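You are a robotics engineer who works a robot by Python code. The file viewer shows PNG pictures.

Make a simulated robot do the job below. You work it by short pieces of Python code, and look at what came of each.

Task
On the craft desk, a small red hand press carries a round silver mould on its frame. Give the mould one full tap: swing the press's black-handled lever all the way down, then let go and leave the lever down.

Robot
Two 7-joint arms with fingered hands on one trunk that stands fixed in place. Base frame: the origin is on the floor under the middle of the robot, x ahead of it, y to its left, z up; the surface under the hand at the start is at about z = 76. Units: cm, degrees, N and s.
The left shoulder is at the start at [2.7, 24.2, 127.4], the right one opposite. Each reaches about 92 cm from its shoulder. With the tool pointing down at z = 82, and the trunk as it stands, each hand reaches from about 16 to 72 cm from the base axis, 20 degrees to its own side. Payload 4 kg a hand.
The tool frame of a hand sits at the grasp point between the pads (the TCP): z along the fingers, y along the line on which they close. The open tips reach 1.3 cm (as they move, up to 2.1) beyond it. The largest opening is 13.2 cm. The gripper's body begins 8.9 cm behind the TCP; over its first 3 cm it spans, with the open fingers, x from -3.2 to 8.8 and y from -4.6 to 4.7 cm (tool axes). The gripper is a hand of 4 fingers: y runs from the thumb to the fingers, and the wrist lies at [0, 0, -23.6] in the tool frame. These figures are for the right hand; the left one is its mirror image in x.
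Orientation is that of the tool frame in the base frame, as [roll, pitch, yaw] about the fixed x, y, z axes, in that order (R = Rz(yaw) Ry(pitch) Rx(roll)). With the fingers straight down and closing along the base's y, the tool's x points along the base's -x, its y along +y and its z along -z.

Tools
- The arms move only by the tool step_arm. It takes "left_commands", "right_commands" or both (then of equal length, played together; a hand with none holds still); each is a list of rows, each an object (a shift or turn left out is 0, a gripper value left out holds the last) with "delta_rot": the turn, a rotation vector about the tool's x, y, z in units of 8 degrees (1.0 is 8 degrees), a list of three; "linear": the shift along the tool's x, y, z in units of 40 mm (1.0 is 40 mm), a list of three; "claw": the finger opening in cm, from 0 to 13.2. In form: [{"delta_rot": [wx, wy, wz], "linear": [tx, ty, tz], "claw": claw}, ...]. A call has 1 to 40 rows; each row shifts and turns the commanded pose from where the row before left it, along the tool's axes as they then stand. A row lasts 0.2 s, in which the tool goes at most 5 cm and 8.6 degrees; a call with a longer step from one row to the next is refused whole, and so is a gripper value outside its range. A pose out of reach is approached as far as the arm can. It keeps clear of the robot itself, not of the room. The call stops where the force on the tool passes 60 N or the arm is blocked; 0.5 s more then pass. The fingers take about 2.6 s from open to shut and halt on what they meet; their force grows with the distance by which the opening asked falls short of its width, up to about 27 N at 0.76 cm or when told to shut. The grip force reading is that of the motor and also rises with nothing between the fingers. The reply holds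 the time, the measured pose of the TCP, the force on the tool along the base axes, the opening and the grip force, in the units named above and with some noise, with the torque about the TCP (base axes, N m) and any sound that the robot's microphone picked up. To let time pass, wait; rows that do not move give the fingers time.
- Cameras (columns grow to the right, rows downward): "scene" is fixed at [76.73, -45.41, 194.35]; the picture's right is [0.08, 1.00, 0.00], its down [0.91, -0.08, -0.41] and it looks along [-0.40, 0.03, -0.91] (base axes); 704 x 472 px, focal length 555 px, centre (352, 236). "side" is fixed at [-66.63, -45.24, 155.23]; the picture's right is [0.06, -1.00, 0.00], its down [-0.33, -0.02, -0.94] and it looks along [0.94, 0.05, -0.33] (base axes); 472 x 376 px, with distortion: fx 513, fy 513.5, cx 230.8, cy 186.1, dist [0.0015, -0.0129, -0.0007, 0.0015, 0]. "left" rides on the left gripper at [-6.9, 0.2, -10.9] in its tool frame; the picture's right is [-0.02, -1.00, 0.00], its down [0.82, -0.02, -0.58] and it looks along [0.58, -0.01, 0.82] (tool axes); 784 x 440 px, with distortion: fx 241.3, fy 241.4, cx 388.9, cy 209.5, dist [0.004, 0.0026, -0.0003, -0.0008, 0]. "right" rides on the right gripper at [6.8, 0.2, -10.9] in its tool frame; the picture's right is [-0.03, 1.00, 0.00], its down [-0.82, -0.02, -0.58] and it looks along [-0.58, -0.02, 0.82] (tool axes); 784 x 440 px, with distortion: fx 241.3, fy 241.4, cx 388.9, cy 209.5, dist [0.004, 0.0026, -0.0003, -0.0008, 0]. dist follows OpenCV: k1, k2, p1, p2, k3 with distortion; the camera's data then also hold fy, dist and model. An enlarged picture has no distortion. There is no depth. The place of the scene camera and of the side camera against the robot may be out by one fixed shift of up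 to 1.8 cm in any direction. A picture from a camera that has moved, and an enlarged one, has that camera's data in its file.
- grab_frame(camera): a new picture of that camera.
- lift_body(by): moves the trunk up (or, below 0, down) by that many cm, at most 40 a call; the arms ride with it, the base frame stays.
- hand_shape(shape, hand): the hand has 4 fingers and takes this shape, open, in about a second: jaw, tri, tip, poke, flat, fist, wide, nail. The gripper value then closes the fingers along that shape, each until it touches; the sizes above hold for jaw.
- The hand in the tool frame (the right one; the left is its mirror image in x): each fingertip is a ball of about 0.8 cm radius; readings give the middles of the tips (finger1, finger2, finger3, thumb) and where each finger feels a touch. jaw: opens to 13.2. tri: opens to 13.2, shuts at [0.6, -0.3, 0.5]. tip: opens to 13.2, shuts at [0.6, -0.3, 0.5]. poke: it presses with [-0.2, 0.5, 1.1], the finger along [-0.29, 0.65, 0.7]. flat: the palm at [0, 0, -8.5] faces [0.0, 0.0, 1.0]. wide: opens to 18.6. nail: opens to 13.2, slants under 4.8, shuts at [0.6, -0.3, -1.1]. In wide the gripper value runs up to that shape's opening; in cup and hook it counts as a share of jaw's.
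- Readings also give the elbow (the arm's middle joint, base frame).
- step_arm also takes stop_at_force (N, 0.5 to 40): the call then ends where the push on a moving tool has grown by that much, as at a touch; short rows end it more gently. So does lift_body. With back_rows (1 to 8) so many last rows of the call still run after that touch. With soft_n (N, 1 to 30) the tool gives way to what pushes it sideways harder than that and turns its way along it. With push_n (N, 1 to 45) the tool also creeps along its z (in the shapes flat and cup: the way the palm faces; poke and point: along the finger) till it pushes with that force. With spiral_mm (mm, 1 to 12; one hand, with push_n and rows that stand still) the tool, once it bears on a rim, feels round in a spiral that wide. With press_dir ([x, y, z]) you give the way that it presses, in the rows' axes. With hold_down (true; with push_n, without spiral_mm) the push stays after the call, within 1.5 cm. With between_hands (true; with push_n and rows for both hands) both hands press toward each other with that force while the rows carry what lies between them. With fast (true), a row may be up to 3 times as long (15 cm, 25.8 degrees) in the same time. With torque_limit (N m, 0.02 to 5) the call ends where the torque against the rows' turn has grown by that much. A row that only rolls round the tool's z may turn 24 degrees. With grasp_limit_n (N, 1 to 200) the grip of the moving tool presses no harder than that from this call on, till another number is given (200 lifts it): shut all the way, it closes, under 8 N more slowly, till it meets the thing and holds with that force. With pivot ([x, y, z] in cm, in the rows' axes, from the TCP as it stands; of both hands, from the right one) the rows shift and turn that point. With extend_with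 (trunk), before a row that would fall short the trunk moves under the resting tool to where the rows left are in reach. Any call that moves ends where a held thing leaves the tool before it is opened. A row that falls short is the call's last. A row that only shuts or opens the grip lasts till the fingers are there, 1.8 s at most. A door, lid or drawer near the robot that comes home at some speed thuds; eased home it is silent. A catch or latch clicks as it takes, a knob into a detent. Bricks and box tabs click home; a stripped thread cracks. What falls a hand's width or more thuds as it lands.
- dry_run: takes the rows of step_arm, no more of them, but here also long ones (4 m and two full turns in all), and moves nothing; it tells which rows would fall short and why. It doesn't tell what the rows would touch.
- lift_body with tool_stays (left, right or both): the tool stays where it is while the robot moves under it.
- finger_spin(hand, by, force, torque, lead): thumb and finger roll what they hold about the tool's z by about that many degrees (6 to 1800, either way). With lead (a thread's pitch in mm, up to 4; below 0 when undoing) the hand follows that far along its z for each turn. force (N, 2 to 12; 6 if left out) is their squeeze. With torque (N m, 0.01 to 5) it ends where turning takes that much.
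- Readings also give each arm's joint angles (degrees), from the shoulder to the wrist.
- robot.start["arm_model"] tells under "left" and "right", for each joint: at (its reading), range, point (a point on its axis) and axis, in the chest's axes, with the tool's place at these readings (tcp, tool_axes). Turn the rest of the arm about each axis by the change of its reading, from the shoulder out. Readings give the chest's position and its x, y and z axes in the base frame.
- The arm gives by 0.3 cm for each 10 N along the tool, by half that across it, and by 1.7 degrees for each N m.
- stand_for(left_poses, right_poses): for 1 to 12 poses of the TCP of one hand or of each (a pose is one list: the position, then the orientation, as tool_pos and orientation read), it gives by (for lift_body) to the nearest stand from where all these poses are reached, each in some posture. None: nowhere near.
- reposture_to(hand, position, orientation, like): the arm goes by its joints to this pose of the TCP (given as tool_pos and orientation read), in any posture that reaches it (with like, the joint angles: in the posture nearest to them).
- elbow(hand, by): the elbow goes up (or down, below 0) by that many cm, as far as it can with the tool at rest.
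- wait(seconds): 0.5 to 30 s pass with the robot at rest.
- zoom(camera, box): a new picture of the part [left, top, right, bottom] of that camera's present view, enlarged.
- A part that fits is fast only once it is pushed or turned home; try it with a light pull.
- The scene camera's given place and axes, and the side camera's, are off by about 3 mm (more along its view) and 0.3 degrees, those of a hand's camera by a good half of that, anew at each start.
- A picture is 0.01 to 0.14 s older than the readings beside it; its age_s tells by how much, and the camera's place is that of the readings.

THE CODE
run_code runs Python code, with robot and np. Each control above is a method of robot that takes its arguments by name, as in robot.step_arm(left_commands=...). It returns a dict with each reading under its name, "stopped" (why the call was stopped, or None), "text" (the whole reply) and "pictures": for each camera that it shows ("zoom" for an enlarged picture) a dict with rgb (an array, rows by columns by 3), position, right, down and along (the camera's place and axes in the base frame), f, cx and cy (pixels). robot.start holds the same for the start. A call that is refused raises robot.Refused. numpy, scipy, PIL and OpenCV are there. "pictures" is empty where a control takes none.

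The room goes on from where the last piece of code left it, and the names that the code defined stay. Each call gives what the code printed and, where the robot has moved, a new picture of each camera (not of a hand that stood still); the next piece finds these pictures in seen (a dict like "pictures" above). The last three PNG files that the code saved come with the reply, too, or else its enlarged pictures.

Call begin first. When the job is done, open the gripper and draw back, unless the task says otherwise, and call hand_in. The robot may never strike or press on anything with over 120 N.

Request:
begin()

```text
The code runs in /workdir/runs/start0.
time_s: 0.0
left_tool_pos: [39.35, -6.42, 135.96]
left_orientation: [-180.0, 0.1, -179.8]
left_wrist_force: [-0.4, -0.5, 0.1]
left_wrist_torque: [-0.01, 0.01, -0.03]
left_opening: 13.19
left_grip_force: 0.1
left_shape: jaw
left_fingertips: [[-1.81, 7.39, 0.5], [1.85, 7.38, 0.51], [1.74, -7.39, 0.51], [-1.74, -7.41, 0.49]]
left_joint angles: [120.5, 1.9, -71.7, 75.3, -64.5, 113.8, -6.4]
left_elbow: [33.35, 22.51, 145.7]
right_tool_pos: [37.26, -49.53, 133.34]
right_orientation: [-180.0, 0.1, -180.0]
right_wrist_force: [0.2, -0.3, 0.8]
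right_wrist_torque: [0.02, -0.02, 0.03]
right_opening: 13.23
right_grip_force: 0.0
right_shape: jaw
right_fingertips: [[1.76, 7.44, 0.49], [-1.78, 7.38, 0.45], [-1.75, -7.38, 0.47], [1.81, -7.42, 0.53]]
right_joint angles: [3.9, 143.3, -5.4, 90.9, -36.8, 88.3, 86.2]
right_elbow: [4.45, -45.44, 155.92]
trunk travel left (down, up): [-50.0, 25.5]
chest position: [0.81, 0.0, 127.3]
chest axes: [[0.9996, 0.0004, -0.0284], [-0.0004, 1.0, 0.0001], [0.0284, 0.0, 0.9996]]
at 0 s; pictures: scene, right, left, side
```

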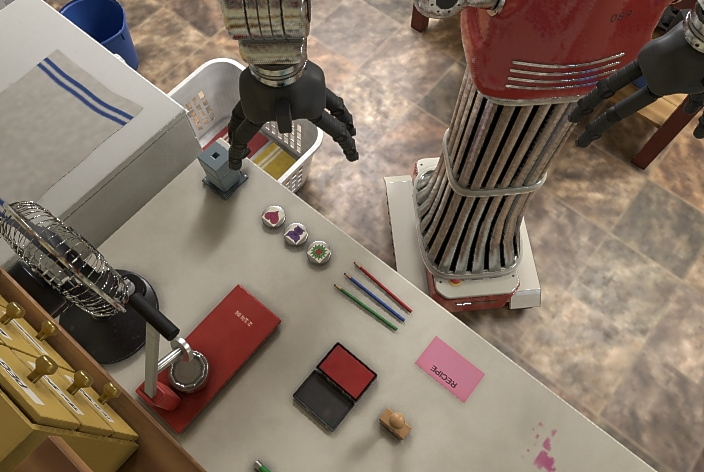

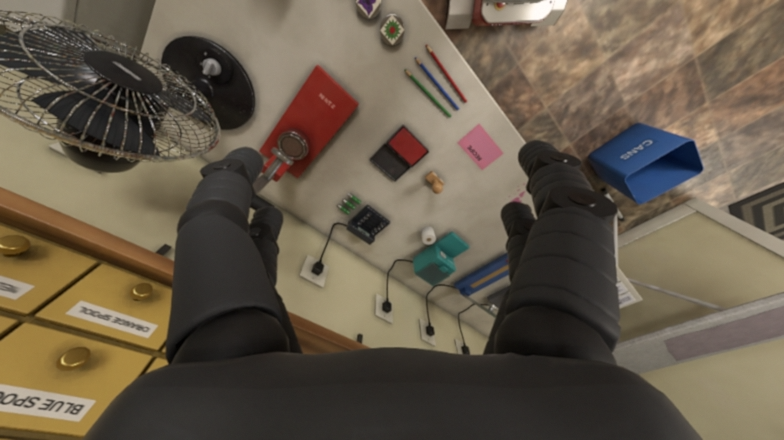

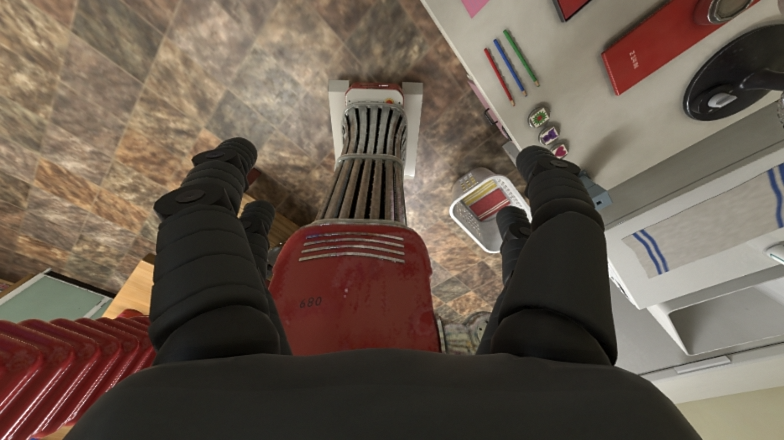

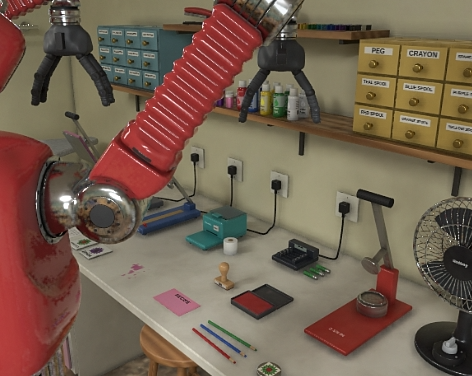

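```python
import numpy as np
from PIL import Image
print(robot.start.keys())
z1=robot.zoom(camera="scene",box=[90,260,300,450])
z2=robot.zoom(camera="side",box=[290,170,440,370])
z3=robot.zoom(camera="right",box=[210,50,380,210])
for i,z in enumerate([z1,z2,z3]):
    p=z['pictures']['zoom']; print({k:(v if k!='rgb' else v.shape) for k,v in p.items()})
    Image.fromarray(p['rgb']).save(f'z{i}.png')
print(robot.start['arm_model'])
for k,p in robot.start['pictures'].items(): print(k,{k:(v if k!='rgb' else v.shape) for k,v in p.items()})
```

```text
dict_keys(['stopped', 'text', 'time_s', 'left_tool_pos', 'left_orientation', 'left_wrist_force', 'left_wrist_torque', 'left_opening', 'left_grip_force', 'left_shape', 'left_fingertips', 'left_joint angles', 'left_elbow', 'right_tool_pos', 'right_orientation', 'right_wrist_force', 'right_wrist_torque', 'right_opening', 'right_grip_force', 'right_shape', 'right_fingertips', 'right_joint angles', 'right_elbow', 'trunk travel left (down, up)', 'chest position', 'chest axes', 'pictures', 'arm_model'])
{'position': array([ 76.73, -45.41, 194.35]), 'right': array([0.0847, 0.9964, 0.    ]), 'down': array([ 0.9107, -0.0774, -0.4058]), 'along': array([-0.4044,  0.0344, -0.914 ]), 'f': 1379.0, 'cx': 742.0, 'cy': -59.6, 'age_s': 0.052, 'rgb': (472, 704, 3)}
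{'position': array([-66.63, -45.24, 155.23]), 'right': array([ 0.0551, -0.9985,  0.    ]), 'down': array([-0.3311, -0.0183, -0.9434]), 'along': array([ 0.942 ,  0.0519, -0.3316]), 'f': 965.9, 'cx': 13.3, 'cy': 30.1, 'age_s': 0.098, 'rgb': (376, 472, 3)}
{'position': array([ 30.4 , -49.32, 144.31]), 'right': array([ 2.330e-02,  9.997e-01, -6.000e-04]), 'down': array([ 0.8159, -0.0186,  0.5779]), 'along': array([ 0.5778, -0.0139, -0.816 ]), 'f': 670.8, 'cx': 651.7, 'cy': 441.9, 'age_s': 0.04, 'rgb': (443, 784, 3)}
{'left': {'at': [120.48, 1.89, -71.7, 75.29, -64.53, 113.77, -6.35], 'range': [[-66.0, 170.0], [-23.0, 147.0], [-147.0, 147.0], [2.0, 144.0], [-164.0, 164.0], [-115.0, 115.0], [-172.0, 172.0]], 'point': [[1.91, 17.05, 0.15], [1.91, 24.25, 0.15], [11.04, 24.6, 5.53], [31.95, 22.48, 18.98], [35.56, 13.83, 24.51], [37.57, -6.36, 33.52], [37.72, -6.36, 28.02]], 'axis': [[0.0, -1.0, 0.0001], [-0.5079, 0.0001, 0.8614], [-0.861, -0.0329, -0.5076], [0.4911, -0.3139, -0.8126], [-0.0903, 0.9094, -0.4059], [0.9934, 0.1112, 0.0282], [-0.0284, 0.0002, 0.9996]], 'slides': [False, False, False, False, False, False, False], 'tcp': [38.24, -6.36, 9.89], 'tool_axes': [[-0.9996, -0.0006, -0.0284], [-0.0006, 1.0, -0.0002], [0.0284, -0.0002, -0.9996]]}, 'right': {'at': [3.88, 143.32, -5.43, 90.95, -36.75, 88.26, 86.19], 'range': [[-66.0, 170.0], [-23.0, 147.0], [-147.0, 147.0], [2.0, 144.0], [-164.0, 164.0], [-115.0, 115.0], [-172.0, 172.0]], 'point': [[1.91, -17.03, 0.15], [1.91, -24.23, 0.15], [1.33, -30.57, 8.64], [3.05, -45.59, 28.48], [13.35, -48.12, 30.93], [35.5, -49.58, 30.9], [35.66, -49.59, 25.4]], 'axis': [[0.0, -1.0, 0.0001], [-0.9977, 0.0, -0.0684], [-0.0548, -0.5973, 0.8002], [0.0537, 0.7984, 0.5997], [0.9978, -0.066, -0.0016], [0.066, 0.9978, 0.0017], [0.0288, -0.0002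, -0.9996]], 'slides': [False, False, False, False, False, False, False], 'tcp': [36.18, -49.59, 7.27], 'tool_axes': [[-0.9996, -0.0005, -0.0288], [-0.0005, 1.0, -0.0003], [0.0288, -0.0002, -0.9996]]}}
scene {'position': array([ 76.73, -45.41, 194.35]), 'right': array([0.0847, 0.9964, 0.    ]), 'down': array([ 0.9107, -0.0774, -0.4058]), 'along': array([-0.4044,  0.0344, -0.914 ]), 'f': 555.1, 'cx': 352.0, 'cy': 236.0, 'age_s': 0.052, 'rgb': (472, 704, 3)}
right {'position': array([ 30.4 , -49.32, 144.31]), 'right': array([ 2.330e-02,  9.997e-01, -6.000e-04]), 'down': array([ 0.8159, -0.0186,  0.5779]), 'along': array([ 0.5778, -0.0139, -0.816 ]), 'f': 241.3, 'cx': 388.9, 'cy': 209.5, 'fy': 241.4, 'dist': array([ 0.004 ,  0.0026, -0.0003, -0.0008,  0.    ]), 'model': 'radial', 'age_s': 0.04, 'rgb': (440, 784, 3)}
left {'position': array([ 46.26,  -6.11, 146.9 ]), 'right': array([ 2.690e-02, -9.997e-01, -2.000e-04]), 'down': array([-0.8158, -0.022 ,  0.5779]), 'along': array([-0.5777, -0.0154, -0.8162]), 'f': 241.3, 'cx': 388.9, 'cy': 209.5, 'fy': 241.4, 'dist': array([ 0.004 ,  0.0026, -0.0003, -0.0008,  0.    ]), 'model': 'radial', 'age_s': 0.048, 'rgb': (440, 784, 3)}
side {'position': array([-66.63, -45.24, 155.23]), 'right': array([ 0.0551, -0.9985,  0.    ]), 'down': array([-0.3311, -0.0183, -0.9434]), 'along': array([ 0.942 ,  0.0519, -0.3316]), 'f': 513.0, 'cx': 230.8, 'cy': 186.1, 'fy': 513.5, 'dist': array([ 0.0015, -0.0129, -0.0007,  0.0015,  0.    ]), 'model': 'radial', 'age_s': 0.098, 'rgb': (376, 472, 3)}
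at 0 s; pictures: z0.png, z1.png, z2.png
```

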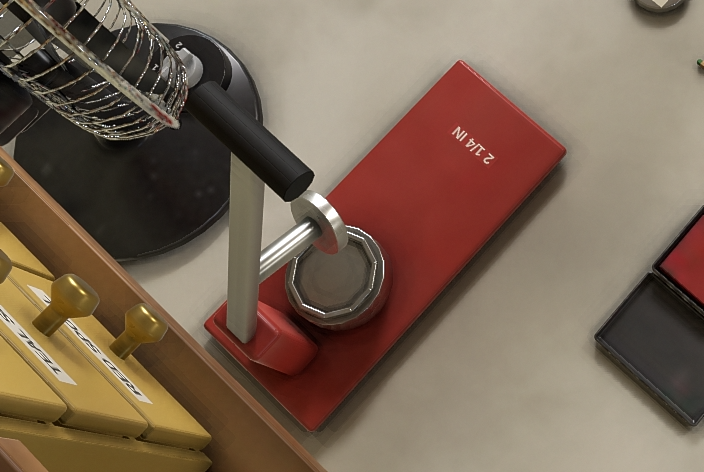

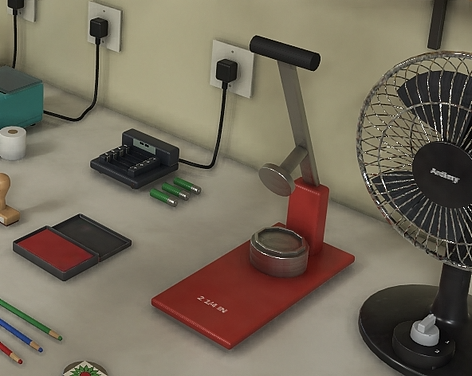

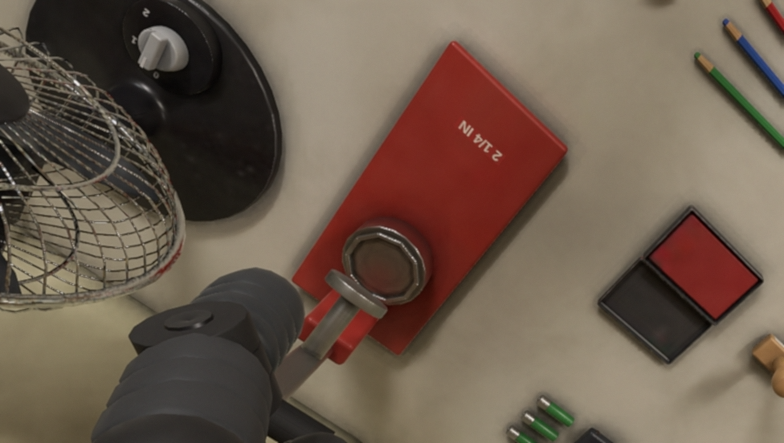

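```python
import cv2
def ray(p,u,v):
    if 'dist' in p and p.get('dist') is not None:
        K=np.array([[p['f'],0,p['cx']],[0,p.get('fy',p['f']),p['cy']],[0,0,1]])
        x,y=cv2.undistortPoints(np.array([[[u,v]]],float),K,np.array(p['dist'],float))[0,0]
    else:
        x=(u-p['cx'])/p['f'];y=(v-p['cy'])/p['f']
    d=x*np.array(p['right'])+y*np.array(p['down'])+np.array(p['along'])
    return np.array(p['position'],float),d/np.linalg.norm(d)
def tri(*obs):
    A=np.zeros((3,3));b=np.zeros(3);rs=[]
    for p,u,v in obs:
        o,d=ray(p,u,v);M=np.eye(3)-np.outer(d,d);A+=M;b+=M@o;rs.append((o,M))
    X=np.linalg.solve(A,b)
    return X.round(2),[round(float(np.linalg.norm(M@(X-o))),2) for o,M in rs]
def onz(p,u,v,z):
    o,d=ray(p,u,v);return (o+d*(z-o[2])/d[2]).round(2)
def proj(p,X):
    r=np.array(X,float)-p['position'];z=r@p['along']
    return (round(p['cx']+p['f']*(r@p['right'])/z,1),round(p['cy']+p['f']*(r@p['down'])/z,1))
S=z1['pictures']['zoom'];D=z2['pictures']['zoom'];Rr=z3['pictures']['zoom']
print('corner front right',tri((S,461,60),(D,229,343),(Rr,454,41)))
print('corner front left',tri((S,566,149),(D,152,300),(Rr,568,149)))
print('corner back right',tri((S,204,325),(D,355,257),(Rr,293,278)))
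print('corner back left',tri((S,312,430),(Rr,399,355)))
print('mould',tri((S,335,277),(D,279,240),(Rr,384,264)))
print('handle left end',tri((S,297,185),(D,254,44)))
print('handle right end',tri((S,198,96),(D,316,62)))
print('die',tri((S,322,220),(D,275,179),(Rr,357,293)))
print('lever foot',tri((S,240,335),(D,312,186)))
for n,c,b in [('a','scene',[120,280,230,420]),('b','side',[345,180,425,320])]:
    z=robot.zoom(camera=c,box=b); globals()['Z'+n]=z['pictures']['zoom']; Image.fromarray(z['pictures']['zoom']['rgb']).save(n+'.png')
```

```text
corner front right (array([ 35.06, -66.46,  78.72]), [0.31, 0.03, 0.34])
corner front left (array([ 43.83, -57.62,  78.56]), [0.2, 0.07, 0.26])
corner back right (array([ 55.95, -87.53,  78.23]), [0.36, 0.26, 0.59])
corner back left (array([ 64.96, -78.58,  77.83]), [0.28, 0.28])
mould (array([ 53.53, -76.  ,  82.04]), [0.38, 0.3, 0.6])
handle left end (array([ 54.06, -70.47, 111.48]), [0.21, 0.21])
handle right end (array([ 47.84, -76.96, 111.49]), [0.15, 0.15])
die (array([ 51.66, -74.16,  92.8 ]), [0.27, 0.12, 0.33])
lever foot (array([ 58.77, -81.35,  88.27]), [0.14, 0.14])
at 0 s; pictures: a.png, b.png
```

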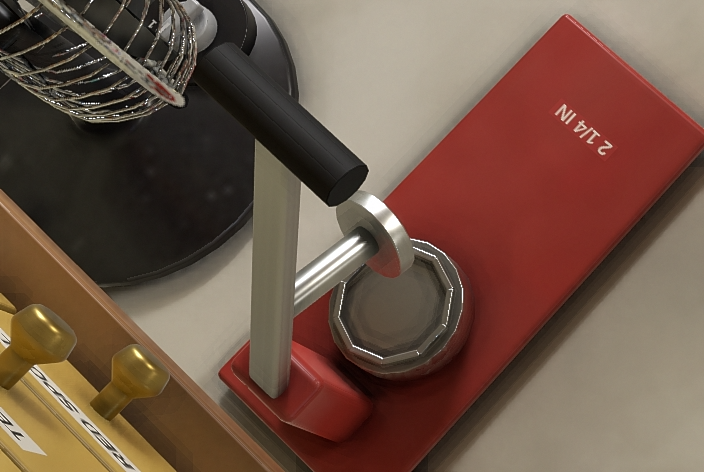

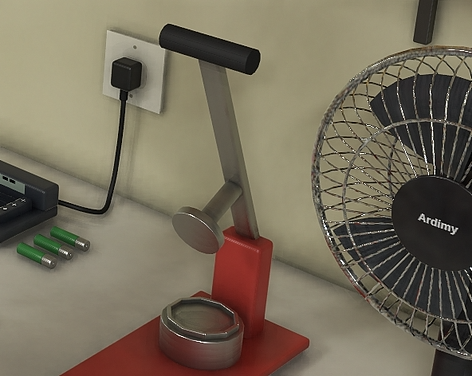

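```python
from scipy.spatial.transform import Rotation as Rot
P0=robot.start['pictures']
zf=robot.zoom(camera='scene',box=[0,170,220,400])['pictures']['zoom'];Image.fromarray(zf['rgb']).save('a.png')
zg=robot.zoom(camera='side',box=[330,100,472,376])['pictures']['zoom'];Image.fromarray(zg['rgb']).save('b.png')
Image.fromarray(P0['right']['rgb'][0:440,0:400]).resize((1000,1100),Image.LANCZOS).save('c.png')
print('fan hub',tri((P0['side'],462,261),(P0['right'],124,69)))
print('fan base',onz(P0['scene'],103,318,78),onz(P0['right'],208,83,78))
w=np.array([1,1,0])/2**.5;u=np.array([-1,1,0])/2**.5;up=np.array([0,0,1.])
def Rtool(tilt,sx=1):
    t=np.radians(tilt);z=-up*np.cos(t)-u*np.sin(t);x=sx*w;y=np.cross(z,x);return np.c_[x,y,z]
def rpy(R):return Rot.from_matrix(R).as_euler('xyz',degrees=True)
H=np.array([59,-81.6,87.3])
for sx in (1,-1):
    poses=[]
    for a in (65,45,20,0):
        p=H+26.5*(u*np.cos(np.radians(a))+up*np.sin(np.radians(a)))
        poses.append(list(p)+list(rpy(Rtool(10+65-a,sx))))
    print(sx,robot.stand_for(right_poses=poses)['text'])
```

```text
fan hub (array([ 33.44, -88.44, 103.72]), [0.54, 0.54])
fan base [ 39.95 -96.06  78.  ] [ 38.47 -93.76  78.  ]
1 by: None
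-1 by: None
at 0 s; pictures: scene, side, a.png, b.png, c.png
```

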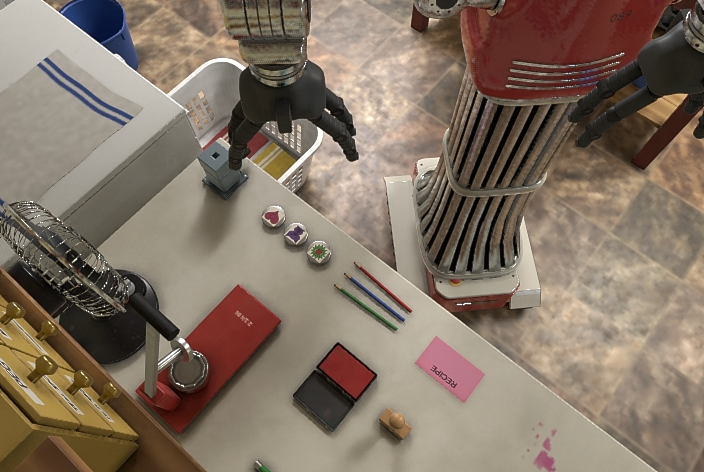

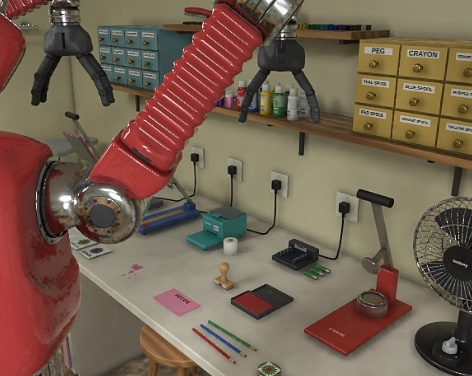

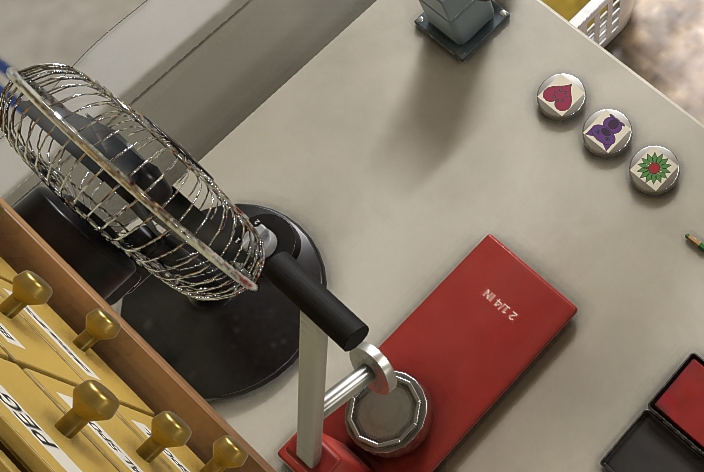

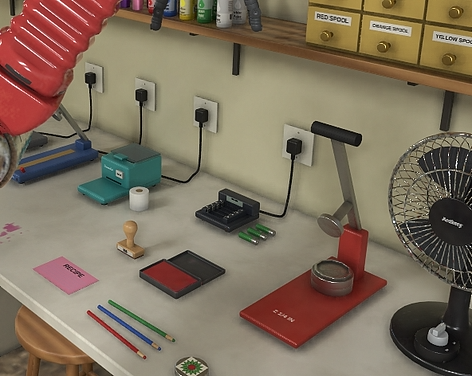

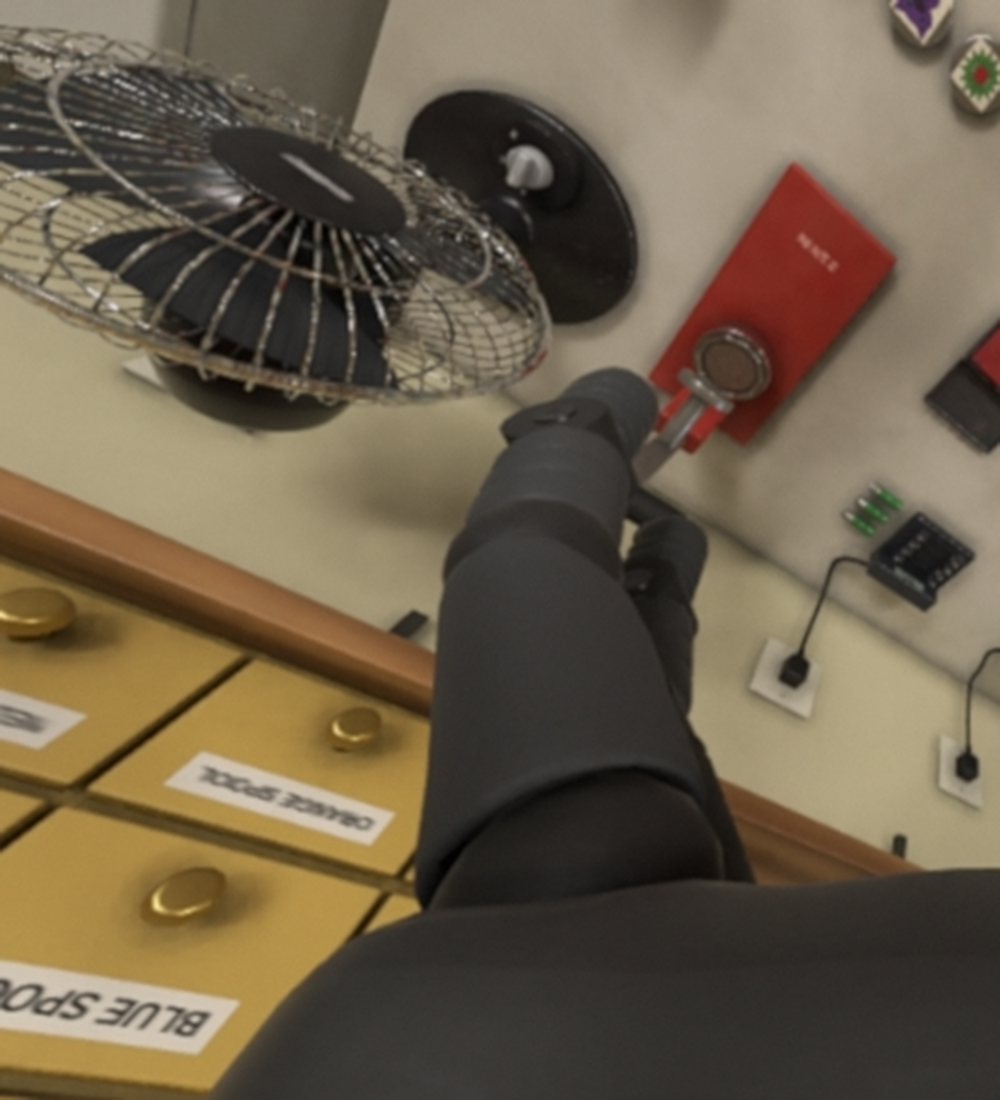

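```python
for z in (120,123,126,129):
    a=onz(P0['scene'],2,270,z);b=onz(P0['scene'],215,468,z);c=onz(P0['side'],360,137,z);d=onz(P0['side'],470,160,z);e=onz(P0['right'],5,190,z);f=onz(P0['right'],170,262,z)
    print(z,[round(float(q@u),1) for q in (a,b,c,d,e,f)])
print('handle u',np.array([51,-73.7,0])@u,'hinge u',H@u)
for sx in (1,-1):
  for a,tilts in ((65,(0,15,30,45,60)),(30,(15,30,45,60,75)),(0,(0,20,40,60,75,90))):
    p=H+26.5*(u*np.cos(np.radians(a))+up*np.sin(np.radians(a)))
    print(sx,a,[(t,robot.stand_for(right_poses=[list(p)+list(rpy(Rtool(t,sx)))]).get('by')) for t in tilts])
```

```text
120 [-97.4, -96.0, -107.1, -107.4, -97.1, -97.5]
123 [-96.9, -95.6, -96.7, -97.0, -92.1, -92.4]
126 [-96.5, -95.2, -86.3, -86.5, -87.0, -87.3]
129 [-96.0, -94.9, -75.9, -76.1, -82.0, -82.3]
handle u -88.17621561396248 hinge u -99.41921343482858
1 65 [(0, None), (15, 0.0), (30, 0.0), (45, 0.0), (60, 0.0)]
1 30 [(15, 0.0), (30, 0.0), (45, 0.0), (60, 0.0), (75, 0.0)]
1 0 [(0, -10.0), (20, 0.0), (40, 0.0), (60, 0.0), (75, 0.0), (90, 0.0)]
-1 65 [(0, None), (15, 0.0), (30, 0.0), (45, 0.0), (60, 0.0)]
-1 30 [(15, 0.0), (30, 0.0), (45, 0.0), (60, 0.0), (75, 0.0)]
-1 0 [(0, -10.0), (20, 0.0), (40, 0.0), (60, 0.0), (75, 0.0), (90, 0.0)]
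at 0 s; pictures: scene, side
```

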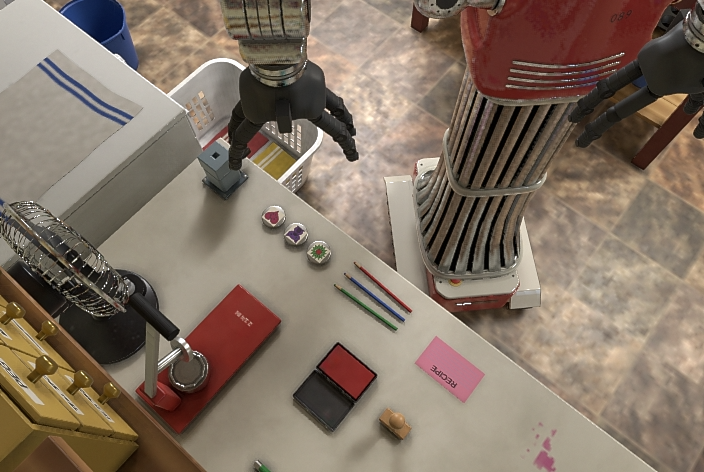

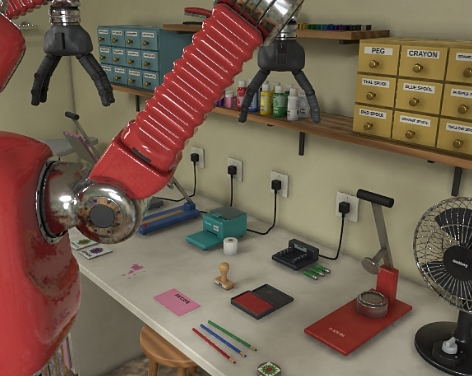

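```python
from scipy.optimize import least_squares
AM=robot.start['arm_model']['right']
CH=np.array(robot.start['chest position']);CA=np.array(robot.start['chest axes']).T
def fk(q,full=False):
    R=np.eye(3);t=np.zeros(3);pts=[]
    for i in range(7):
        a=np.array(AM['axis'][i]);p=np.array(AM['point'][i])
        pts.append(CH+CA@(R@p+t))
        Ri=Rot.from_rotvec(a/np.linalg.norm(a)*np.radians(q[i]-AM['at'][i])).as_matrix()
        t=t+R@(p-Ri@p);R=R@Ri
    P=CH+CA@(R@np.array(AM['tcp'])+t);RR=CA@R@np.array(AM['tool_axes']).T
    return (P,RR,pts) if full else (P,RR)
print(fk(AM['at']))
rg=np.array(AM['range']);mid=rg.mean(1);half=(rg[:,1]-rg[:,0])/2
def ik(p,R,q0,wm=0.02):
    def f(q):
        P,RR=fk(q);return np.r_[P-p,Rot.from_matrix(RR@R.T).as_rotvec()*30,wm*((q-mid)/half)**3*10]
    s=least_squares(f,np.clip(q0,rg[:,0]+1e-3,rg[:,1]-1e-3),bounds=(rg[:,0],rg[:,1]));return s.x,np.linalg.norm(s.fun[:6])
rng=np.random.default_rng(0)
def arc(a,r=26.5):return H+r*(u*np.cos(np.radians(a))+up*np.sin(np.radians(a)))
for sx in (1,-1):
    sols=[]
    for k in range(12):
        q,e=ik(arc(65),Rtool(22,sx),mid+half*rng.uniform(-.8,.8,7))
        if e<0.3 and not any(np.abs(q-s).max()<15 for s in sols): sols.append(q)
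    for q in sols:
        print('sx',sx)
        for a in (65,45,20,0):
            q,e=ik(arc(a),Rtool(22+65-a,sx),q);print('  ',a,q.round(0),round(e,2),fk(q,True)[2][3].round(0))
```

```text
(array([ 37.201832, -49.575528, 133.534621]), array([[-1.00001788e+00, -9.08320000e-04,  3.99920000e-04],
       [-8.99840000e-04,  9.99999800e-01, -1.88480000e-04],
       [-3.99890000e-04, -1.85680000e-04, -1.00001810e+00]]))
sx 1
   65 [ 98.  14.  88.  65. -82. -75. -36.] 0.0 [ 36. -36. 131.]
   45 [ 73.  -3.  80. 106. -41. -78. -54.] 0.0 [ 37. -25. 117.]
   20 [-14.  21.  32. 119.  -5. -54.  33.] 0.0 [ -3. -38.  95.]
   0 [-20.  17.  21.  98. -74. -28.  98.] 0.0 [ -7. -35.  95.]
sx 1
   65 [ -35.  115.   17.   65.  -75.   60. -146.] 0.0 [ 14. -56. 138.]
   45 [ -27.   77.   32.  106. -135.   72. -123.] 0.0 [  2. -59. 120.]
   20 [ -10.   14.   44.  118. -164.   51. -172.] 4.32 [ -2. -35.  94.]
   0 [ -17.    8.   38.   97. -164.    1. -172.] 6.14 [ -6. -31.  94.]
sx 1
   65 [  97.   77.  -87.   65. -105.   80. -146.] 0.0 [ 14. -58. 129.]
   45 [   6.  108.  -27.  106. -125.   46.  -99.] 0.0 [  5. -58. 137.]
   20 [ -61.  147.  -17.  117. -164.   72.   -0.] 4.63 [ 30. -44. 138.]
   0 [ -66.  142.  -11.  117. -164.   84.   -2.] 12.2 [ 29. -47. 135.]
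sx 1
   65 [ 89.  76. -76.  65.  72. -82.  33.] 0.0 [ 14. -58. 128.]
   45 [ 29. 100. -42. 106.  53. -55.  73.] 0.0 [  3. -59. 132.]
   20 [ 23.  94. -65. 119. -10. -67. 125.] 0.0 [  4. -60. 127.]
   0 [-20.  17.  21.  98. -74. -28.  98.] 0.0 [ -7. -35.  95.]
sx 1
   65 [103.  14.  95.  65.  89.  69. 143.] 0.0 [ 36. -36. 134.]
   45 [108.   0. 111. 106. 125.  49.  98.] 0.0 [ 37. -27. 136.]
   20 [128.  43. 147. 119. 164.  69.   8.] 4.54 [ 24. -49. 140.]
   0 [102.  37. 147. 111. 164.  92.  26.] 13.02 [ 30. -47. 130.]
sx -1
   65 [-34. 117.  12.  65. -71.  58.  33.] 0.0 [ 15. -55. 139.]
   45 [  13.  104.  -31.  106. -125.   50.   78.] 0.0 [  4. -59. 135.]
   20 [ -58.  143.  -15.  118. -164.   71.  172.] 4.97 [ 28. -46. 139.]
   0 [ -66.  139.   -8.  116. -164.   85.  172.] 12.3 [ 28. -48. 135.]
sx -1
   65 [104.  14.  96.  65.  89.  69. -36.] 0.0 [ 36. -36. 134.]
   45 [104.  -2. 107. 106. 126.  54. -78.] 0.0 [ 38. -26. 134.]
   20 [ 128.   43.  147.  119.  164.   69. -172.] 4.54 [ 24. -49. 140.]
   0 [ 102.   37.  147.  111.  164.   92. -154.] 13.01 [ 30. -47. 130.]
sx -1
   65 [ -37.  113.   22.   65.  102.  -62. -146.] 0.0 [ 14. -56. 137.]
   45 [ -22.   75.   30.  106.   44.  -73. -124.] 0.0 [  2. -59. 119.]
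   20 [ -29.   48.   20.  119.  -10.  -58. -109.] 0.0 [ -7. -51. 106.]
   0 [-23.  26.  13.  98. -70. -38. -76.] 0.0 [ -7. -40.  97.]
sx -1
   65 [  95.   77.  -83.   65. -105.   81.   33.] 0.0 [ 14. -58. 128.]
   45 [  13.  104.  -31.  106. -125.   50.   78.] 0.0 [  4. -59. 135.]
   20 [ -58.  143.  -15.  118. -164.   71.  172.] 4.97 [ 28. -46. 139.]
   0 [ -66.  139.   -8.  116. -164.   85.  172.] 12.3 [ 28. -48. 135.]
sx -1
   65 [ 99.  14.  90.  65. -85. -74. 144.] 0.0 [ 36. -36. 132.]
   45 [103.  -2. 107. 106. -54. -54. 103.] 0.0 [ 38. -26. 134.]
   20 [ 85.  -7. 125. 119.  10. -67.  70.] 0.0 [ 38. -22. 121.]
   0 [ 55. -13. 121.  98.  57. -64.  62.] 0.0 [ 30. -19. 105.]
at 0 s; pictures: none, as the robot has not moved
```

```python
def ik2(p,R,q0):
    def f(q):
        P,RR=fk(q);return np.r_[P-p,Rot.from_matrix(RR@R.T).as_rotvec()*30,0.002*(q-q0),0.05*((q-mid)/half)**5]
    s=least_squares(f,np.clip(q0,rg[:,0]+1e-3,rg[:,1]-1e-3),bounds=(rg[:,0],rg[:,1]));return s.x,np.linalg.norm(s.fun[:6])
for q0 in ([50,50,-20,65,20,-95,45],[89,76,-76,65,72,-82,33]):
    q=np.array(q0,float);print()
    for a in range(65,-6,-10):
        q,e=ik2(arc(a),Rtool(22+65-a),q);print('  ',a,q.round(0),round(e,2),fk(q,True)[2][3].round(0))
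pv=np.array([35,-57.7,124.])
qv,e=ik2(pv,Rtool(40),np.array([29,100,-42,106,53,-70,60.]));print(qv.round(0),e)
for s in np.linspace(0,1,11):
    q=np.array(AM['at'])*(1-s)+s*qv;P,R,pts=fk(q,True);print(round(s,1),P.round(0),round(P@u),'wrist',pts[5].round(0),'elb',pts[3].round(0))
```

```text
65 [ 52.  62.  -9.  65.  41. -99.  22.] 0.0 [ 18. -55. 119.]
   55 [ 23.  60.  14.  90.  38. -96.  30.] 0.0 [ 12. -55. 113.]
   45 [  5.  52.  27. 106.  28. -90.  33.] 0.0 [  7. -53. 107.]
   35 [ -7.  42.  31. 116.  17. -79.  36.] 0.0 [  2. -49. 102.]
   25 [-15.  32.  30. 119.   2. -63.  39.] 0.0 [ -3. -44.  99.]
   15 [-18.  20.  29. 116. -15. -44.  43.] 0.0 [ -6. -37.  96.]
   5 [-13.   4.  35. 106. -32. -19.  44.] 0.0 [ -4. -28.  93.]
   -5 [ -1.  -8.  51.  89. -33.  12.  29.] 0.0 [  3. -22.  92.]

   65 [ 89.  76. -76.  65.  73. -82.  33.] 0.0 [ 14. -58. 128.]
   55 [ 84.  89. -80.  90.  66. -71.  49.] 0.0 [  7. -60. 127.]
   45 [ 80.  96. -86. 106.  51. -62.  67.] 0.0 [  2. -60. 128.]
   35 [ 77.  99. -95. 116.  27. -58.  89.] 0.0 [  0. -60. 128.]
   25 [  71.   97. -104.  119.    1.  -62.  112.] 0.0 [  1. -60. 127.]
   15 [  62.   89. -110.  116.  -19.  -73.  131.] 0.0 [  5. -60. 125.]
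   5 [  53.   78. -113.  106.  -29.  -86.  143.] 0.0 [ 10. -58. 120.]
   -5 [  43.   66. -111.   89.  -34.  -95.  152.] 0.0 [ 13. -55. 114.]
[ 50. 119. -33. 130.  79. -77.  70.] 0.0004975413937131933
0.0 [ 37. -50. 134.] -61 wrist [ 37. -50. 157.] elb [  5. -46. 156.]
0.1 [ 42. -45. 134.] -62 wrist [ 35. -51. 156.] elb [  3. -47. 155.]
0.2 [ 46. -43. 137.] -63 wrist [ 33. -52. 155.] elb [  0. -48. 154.]
0.3 [ 49. -42. 141.] -65 wrist [ 31. -52. 153.] elb [ -1. -49. 152.]
0.4 [ 51. -44. 146.] -68 wrist [ 30. -52. 151.] elb [ -3. -51. 151.]
0.5 [ 52. -48. 148.] -71 wrist [ 29. -52. 150.] elb [ -4. -52. 149.]
0.6 [ 51. -53. 147.] -74 wrist [ 27. -52. 148.] elb [ -5. -53. 147.]
0.7 [ 49. -58. 144.] -75 wrist [ 26. -51. 146.] elb [ -6. -54. 145.]
0.8 [ 46. -60. 138.] -75 wrist [ 26. -50. 145.] elb [ -7. -54. 143.]
0.9 [ 41. -60. 131.] -72 wrist [ 25. -48. 143.] elb [ -7. -55. 141.]
1.0 [ 35. -58. 124.] -66 wrist [ 24. -47. 142.] elb [ -7. -56. 140.]
at 0 s; pictures: none, as the robot has not moved
```

```python
qv,e=ik2(pv,Rtool(40),np.array([25,85,-5,128,55,-90,50.]));print(qv.round(0),e)
for s in np.linspace(0,1,6):
    q=np.array(AM['at'])*(1-s)+s*qv;P,R,pts=fk(q,True);print(round(s,1),P.round(0),round(P@u),'elb',pts[3].round(0))
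r=robot.reposture_to(hand='right',position=list(pv),orientation=list(rpy(Rtool(40))),like=list(qv))
print(r['text'])
```

```text
[ 53. 117. -34. 130.  78. -79.  69.] 0.0011518810853421355
0.0 [ 37. -50. 134.] -61 elb [  5. -46. 156.]
0.2 [ 46. -43. 137.] -63 elb [  0. -48. 153.]
0.4 [ 51. -45. 146.] -68 elb [ -3. -51. 150.]
0.6 [ 51. -54. 148.] -74 elb [ -6. -53. 146.]
0.8 [ 45. -61. 138.] -75 elb [ -7. -55. 142.]
1.0 [ 35. -58. 124.] -66 elb [ -7. -57. 138.]
time_s: 6.4
left_tool_pos: [39.25, -6.34, 135.81]
left_orientation: [-180.0, 0.0, -179.9]
left_wrist_force: [-0.4, -0.3, -0.6]
left_wrist_torque: [0.03, -0.01, 0.0]
left_opening: 13.19
left_grip_force: 0.1
left_shape: jaw
left_fingertips: [[-1.81, 7.39, 0.5], [1.85, 7.38, 0.51], [1.74, -7.39, 0.51], [-1.74, -7.41, 0.49]]
left_joint angles: [120.6, 1.8, -71.6, 75.1, -64.5, 113.9, -6.4]
left_elbow: [33.41, 22.57, 145.27]
right_tool_pos: [35.11, -57.72, 124.06]
right_orientation: [140.0, -0.4, 45.0]
right_wrist_force: [-0.3, 0.5, 0.6]
right_wrist_torque: [-0.01, 0.01, -0.01]
right_opening: 13.23
right_grip_force: 0.0
right_shape: jaw
right_fingertips: [[1.76, 7.44, 0.49], [-1.78, 7.38, 0.45], [-1.75, -7.38, 0.47], [1.81, -7.42, 0.53]]
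right_joint angles: [51.6, 117.9, -33.3, 129.4, 79.3, -77.6, 69.4]
right_elbow: [-7.02, -56.4, 139.0]
trunk travel left (down, up): [-50.0, 25.5]
chest position: [0.87, 0.05, 127.13]
chest axes: [[0.9996, 0.0001, -0.0288], [-0.0001, 1.0, 0.0], [0.0288, 0.0, 0.9996]]
at 6 s; pictures: scene, right, side
```

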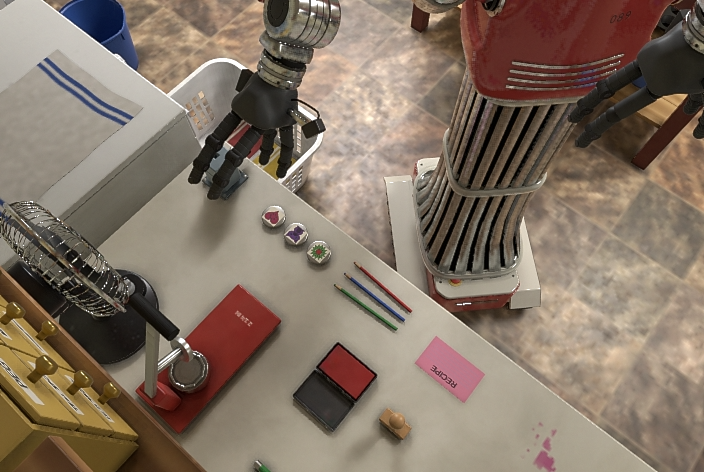

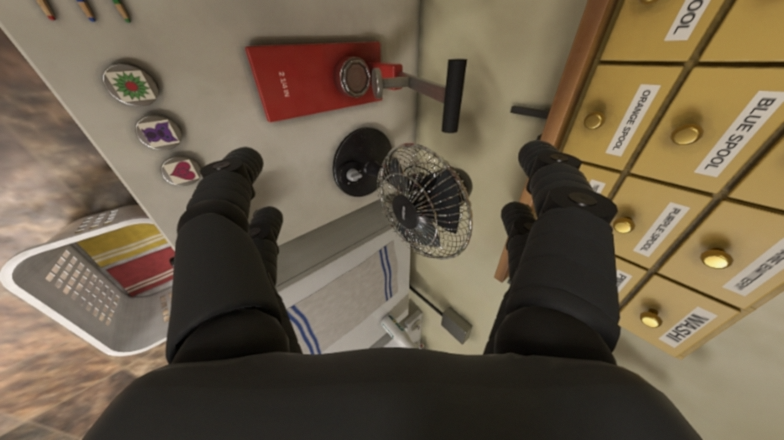

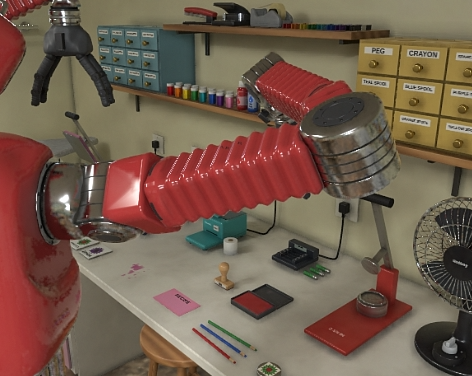

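```python
cur=r
def pose(r=None):
    r=r or cur
    return np.array(r['right_tool_pos'],float),Rot.from_euler('xyz',r['right_orientation'],degrees=True).as_matrix()
def rows_to(targets,start=None,step=2.5,rstep=5,claw=None):
    p,R=start or pose();rows=[]
    for P,RR in targets:
        P=np.array(P,float);rv=Rot.from_matrix(R.T@RR).as_rotvec()
        n=max(1,int(np.ceil(max(np.linalg.norm(P-p)/step,np.degrees(np.linalg.norm(rv))/rstep))))
        d=(P-p)/n
        for i in range(n):
            row={'linear':list(map(float,R.T@d/4)),'delta_rot':list(map(float,np.degrees(rv)/n/8))}
            if claw is not None: row['claw']=claw
            rows.append(row);R=R@Rot.from_rotvec(rv/n).as_matrix()
        p=P
    return rows
def show(r):
    print('t',r['time_s'],'stop',r['stopped'],'pos',r['right_tool_pos'],'ori',r['right_orientation'],'F',r['right_wrist_force'],'T',r['right_wrist_torque'],'open',r['right_opening'],'grip',r['right_grip_force'],'q',r['right_joint angles'],'elb',r['right_elbow'])
    for l in r['text'].split('\n'):
        if not l.startswith(('left_','time_s','chest','trunk','right_tool','right_ori','right_wrist','right_open','right_grip','right_joint','right_elbow','right_shape')): print('   ',l)
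def go(targets,step=2.5,rstep=5,claw=None,**kw):
    global cur
    cur=robot.step_arm(right_commands=rows_to(targets,step=step,rstep=rstep,claw=claw),**kw);show(cur);return cur
def zoom(c,b,name):
    p=robot.zoom(camera=c,box=b)['pictures']['zoom'];Image.fromarray(p['rgb']).save(name+'.png');return p
V1=zoom('right',[235,20,495,160],'a')
# profile view
pv2=np.array([51,-73.7,0])+14*u+16*w+up*104
print(pv2)
print(robot.dry_run(right_commands=rows_to([(pv+14*w,Rtool(55)),(pv2,Rtool(65))]))['text'])
```

```text
[ 52.41421356 -52.48679656 104.        ]
every row is in reach
right fingertips at the last pose, as now bent (base frame): [[56.0, -53.8, 110.3], [53.5, -56.4, 110.3], [49.0, -52.0, 96.9], [51.5, -49.5, 96.9]]
at 6 s; pictures: scene, side, a.png
```

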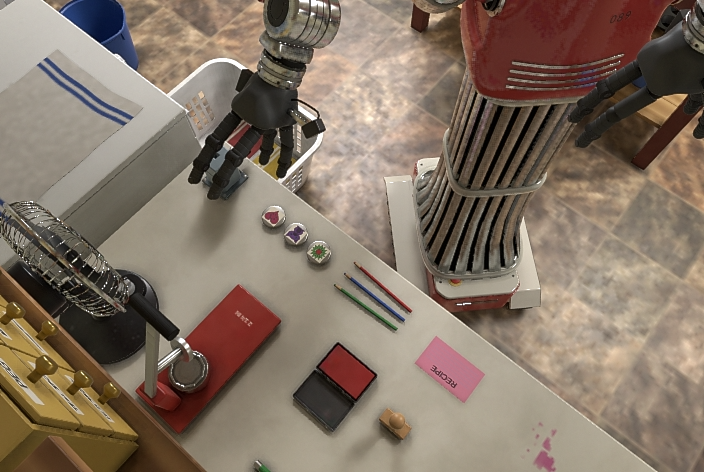

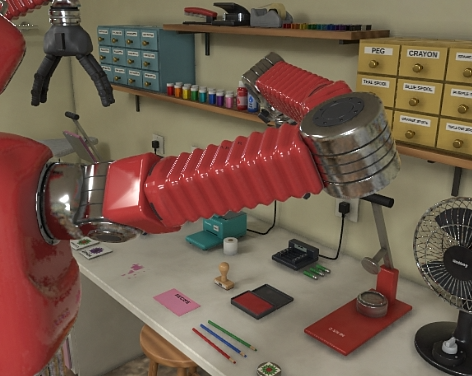

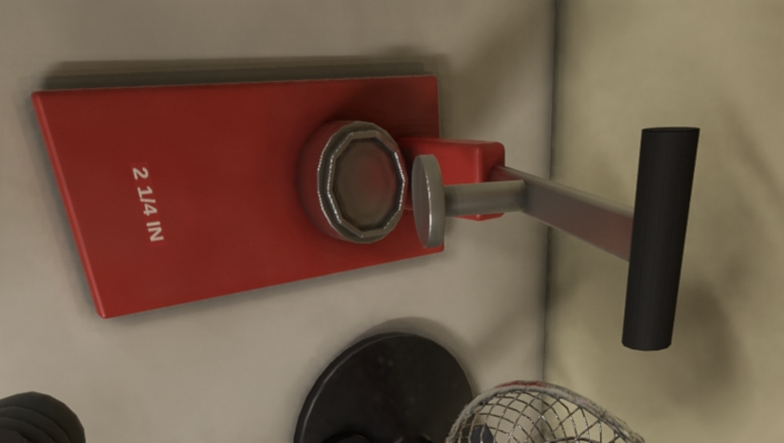

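```python
go([(pv+14*w,Rtool(55)),(pv2,Rtool(65))],stop_at_force=None) if False else go([(pv+14*w,Rtool(55)),(pv2,Rtool(65))])
V2f=cur['pictures']['right']
print([proj(V2f,x) for x in (H,arc(65),[35,-66.5,78.5])])
V2=zoom('right',[250,60,590,260],'a')
```

```text
t 10.6 stop None pos [52.3, -52.56, 103.83] ori [115.0, 0.5, 44.9] F [-0.3, 0.5, -0.5] T [-0.01, 0.0, 0.04] open 13.23 grip 0.0 q [35.3, 72.7, -49.7, 120.4, 5.0, -86.3, 93.3] elb [11.28, -57.47, 117.87]
    right_fingertips: [[1.76, 7.44, 0.49], [-1.78, 7.38, 0.45], [-1.75, -7.38, 0.47], [1.81, -7.42, 0.53]]
    right joints allow a turn about the tool's z of: [170.0, -280.0]
Traceback (most recent call last):
  File "code9", line 2, in <module>
    V2f=cur['pictures']['right']
        ~~~~~~~~~~~~~~~^^^^^^^^^
KeyError: 'right'
at 11 s; pictures: scene, right, side
```

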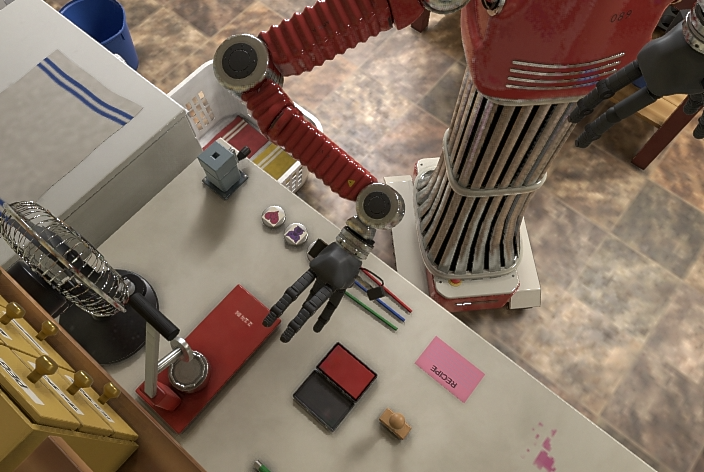

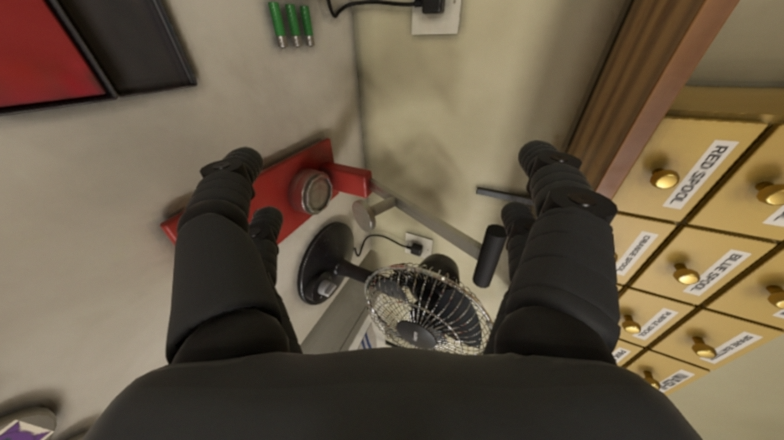

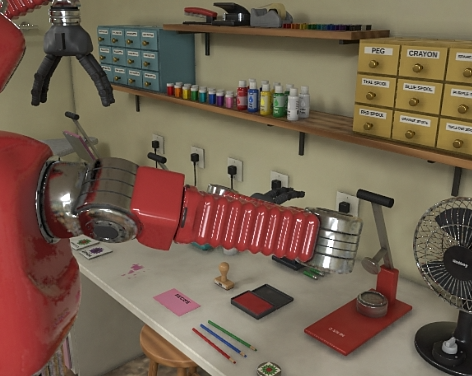

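```python
V2=zoom('right',[270,130,530,295],'a')
V2b=zoom('right',[290,150,420,240],'b')
```

```text
at 11 s; pictures: a.png, b.png
```

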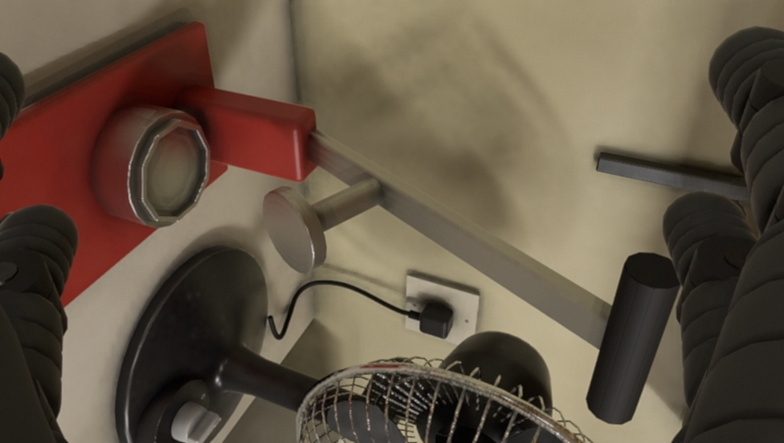

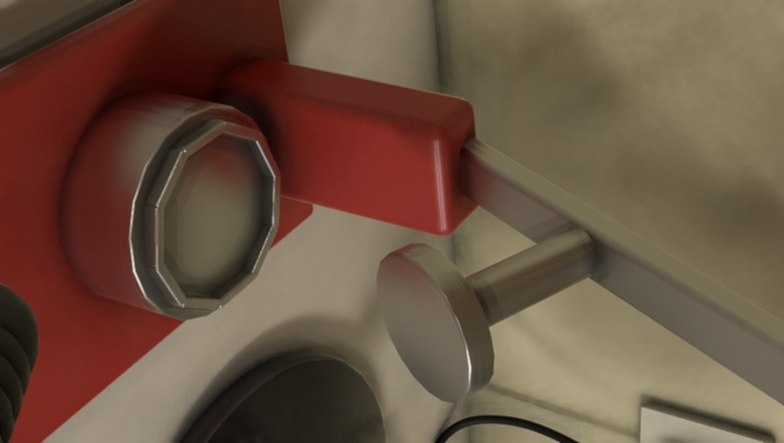

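```python
def uw(X):X=np.array(X);return np.array([X@u,X@w,X[2]]).round(2)
def T(n,*o):X,e=tri(*o);print(n,X,uw(X),e);return X
hl=T('handle L',(V1,671,129),(V2,650,271))
hr=T('handle R',(V1,647,342),(V2,609,408))
T('plate FR',(V1,104,317),(Rr,454,41))
T('plate FL',(V1,33,94),(Rr,568,149))
T('plate BL',(V1,436,75),(Rr,399,355),(V2,203,23))
T('plate BR',(V1,443,250),(Rr,293,278),(V2,227,168))
T('mould top',(V1,366,181),(V2b,212,214),(Rr,384,264))
T('die face',(V1,421,201),(V2b,425,327))
T('col top front L',(V1,480,146),(V2b,437,128))
T('col top front R',(V1,474,217),(V2b,444,232))
T('col top back L',(V1,502,144),(V2b,469,102))
T('stem/lever',(V1,523,195),(V2b,588,254))
T('lever foot front mid',(V1,491,180),(V2b,464,172))
def onw(p,a,b,w0):
    o,d=ray(p,a,b);return uw(o+d*(w0-o@w)/(d@w))
w0=(hl+hr)@w/2;print(w0)
for n,a,b in [('front-left edge foot',463,148),('back-left edge foot',475,137),('fl far',784,347),('bl far',784,320)]:print(n,onw(V2b,a,b,w0+1))
for n,a,b in [('fl far',608,322),('bl far',611,305)]:print(n,onw(V2,a,b,w0+1))
# scene/side offsets
for n,X in (('hl',hl),('hr',hr)):print(n,proj(Za,X),proj(Zb,X))
```

```text
handle L [ 54.25 -70.51 110.55] [-88.22 -11.5  110.55] [0.01, 0.01]
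handle R [ 47.9  -76.66 110.65] [-88.08 -20.34 110.65] [0.05, 0.05]
plate FR [ 35.17 -66.03  79.41] [-71.56 -21.82  79.41] [0.15, 0.15]
plate FL [ 43.62 -57.22  80.01] [-71.3   -9.62  80.01] [0.07, 0.07]
plate BL [ 64.95 -78.22  78.12] [-101.24   -9.38   78.12] [0.04, 0.11, 0.1]
plate BR [ 56.09 -87.27  77.87] [-101.37  -22.05   77.87] [0.08, 0.29, 0.26]
mould top [ 53.63 -75.88  81.46] [-91.58 -15.73  81.46] [0.19, 0.19, 0.37]
die face [ 51.79 -74.04  91.91] [-88.98 -15.73  91.91] [0.1, 0.1]
col top front L [ 59.19 -78.37  87.86] [-97.27 -13.56  87.86] [0.01, 0.01]
col top front R [ 55.77 -81.05  87.92] [-96.75 -17.88  87.92] [0.17, 0.17]
col top back L [ 60.69 -79.81  87.98] [-99.35 -13.52  87.98] [0.09, 0.09]
stem/lever [ 55.9  -78.22  94.89] [-94.84 -15.78  94.89] [0.07, 0.07]
lever foot front mid [ 58.14 -80.23  88.45] [-97.84 -15.62  88.45] [0.07, 0.07]
-15.916973644509184
front-left edge foot [-98.46 -14.92  88.18]
back-left edge foot [-99.41 -14.92  88.18]
fl far [-91.58 -14.92 102.66]
bl far [-92.85 -14.92 102.29]
fl far [-88.17 -14.92 109.5 ]
bl far [-89.39 -14.92 109.46]
hl (np.float64(354.8), np.float64(193.2)) (np.float64(167.2), np.float64(44.3))
hr (np.float64(227.0), np.float64(69.4)) (np.float64(251.3), np.float64(69.9))
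at 11 s; pictures: none, as the robot has not moved
```

```python
def W(uu,ww,z):return uu*u+ww*w+z*up
w0=-15.85
hc=W(-88.15,w0,110.6)
H=W(-98.8,w0,88.4)
R0=Rtool(22)
pre=hc-7*R0[:,2]
tg=[(W(-77,-2,119),Rtool(38)),(W(-80,w0,120),Rtool(30)),(pre,R0)]
print(robot.dry_run(right_commands=rows_to(tg,claw=6))['text'])
go(tg,claw=6.0)
```

```text
every row is in reach
right fingertips at the last pose, as now bent (base frame): [[55.4, -75.5, 119.3], [52.9, -78.0, 119.3], [43.2, -68.3, 113.8], [45.7, -65.8, 113.8]]
t 15.0 stop None pos [49.22, -71.75, 116.87] ori [158.0, -0.1, 45.1] F [0.0, -0.1, -0.7] T [-0.02, -0.02, -0.03] open 5.91 grip 0.1 q [64.8, 73.0, -31.3, 72.0, 58.1, -99.6, 30.9] elb [14.41, -57.6, 124.29]
    right_fingertips: [[1.77, 3.74, 0.56], [-1.76, 3.83, 0.65], [-1.75, -3.73, 0.44], [1.81, -3.84, 0.56]]
    right joints allow a turn about the tool's z of: [160.0, -200.0]
at 15 s; pictures: scene, right, side
```

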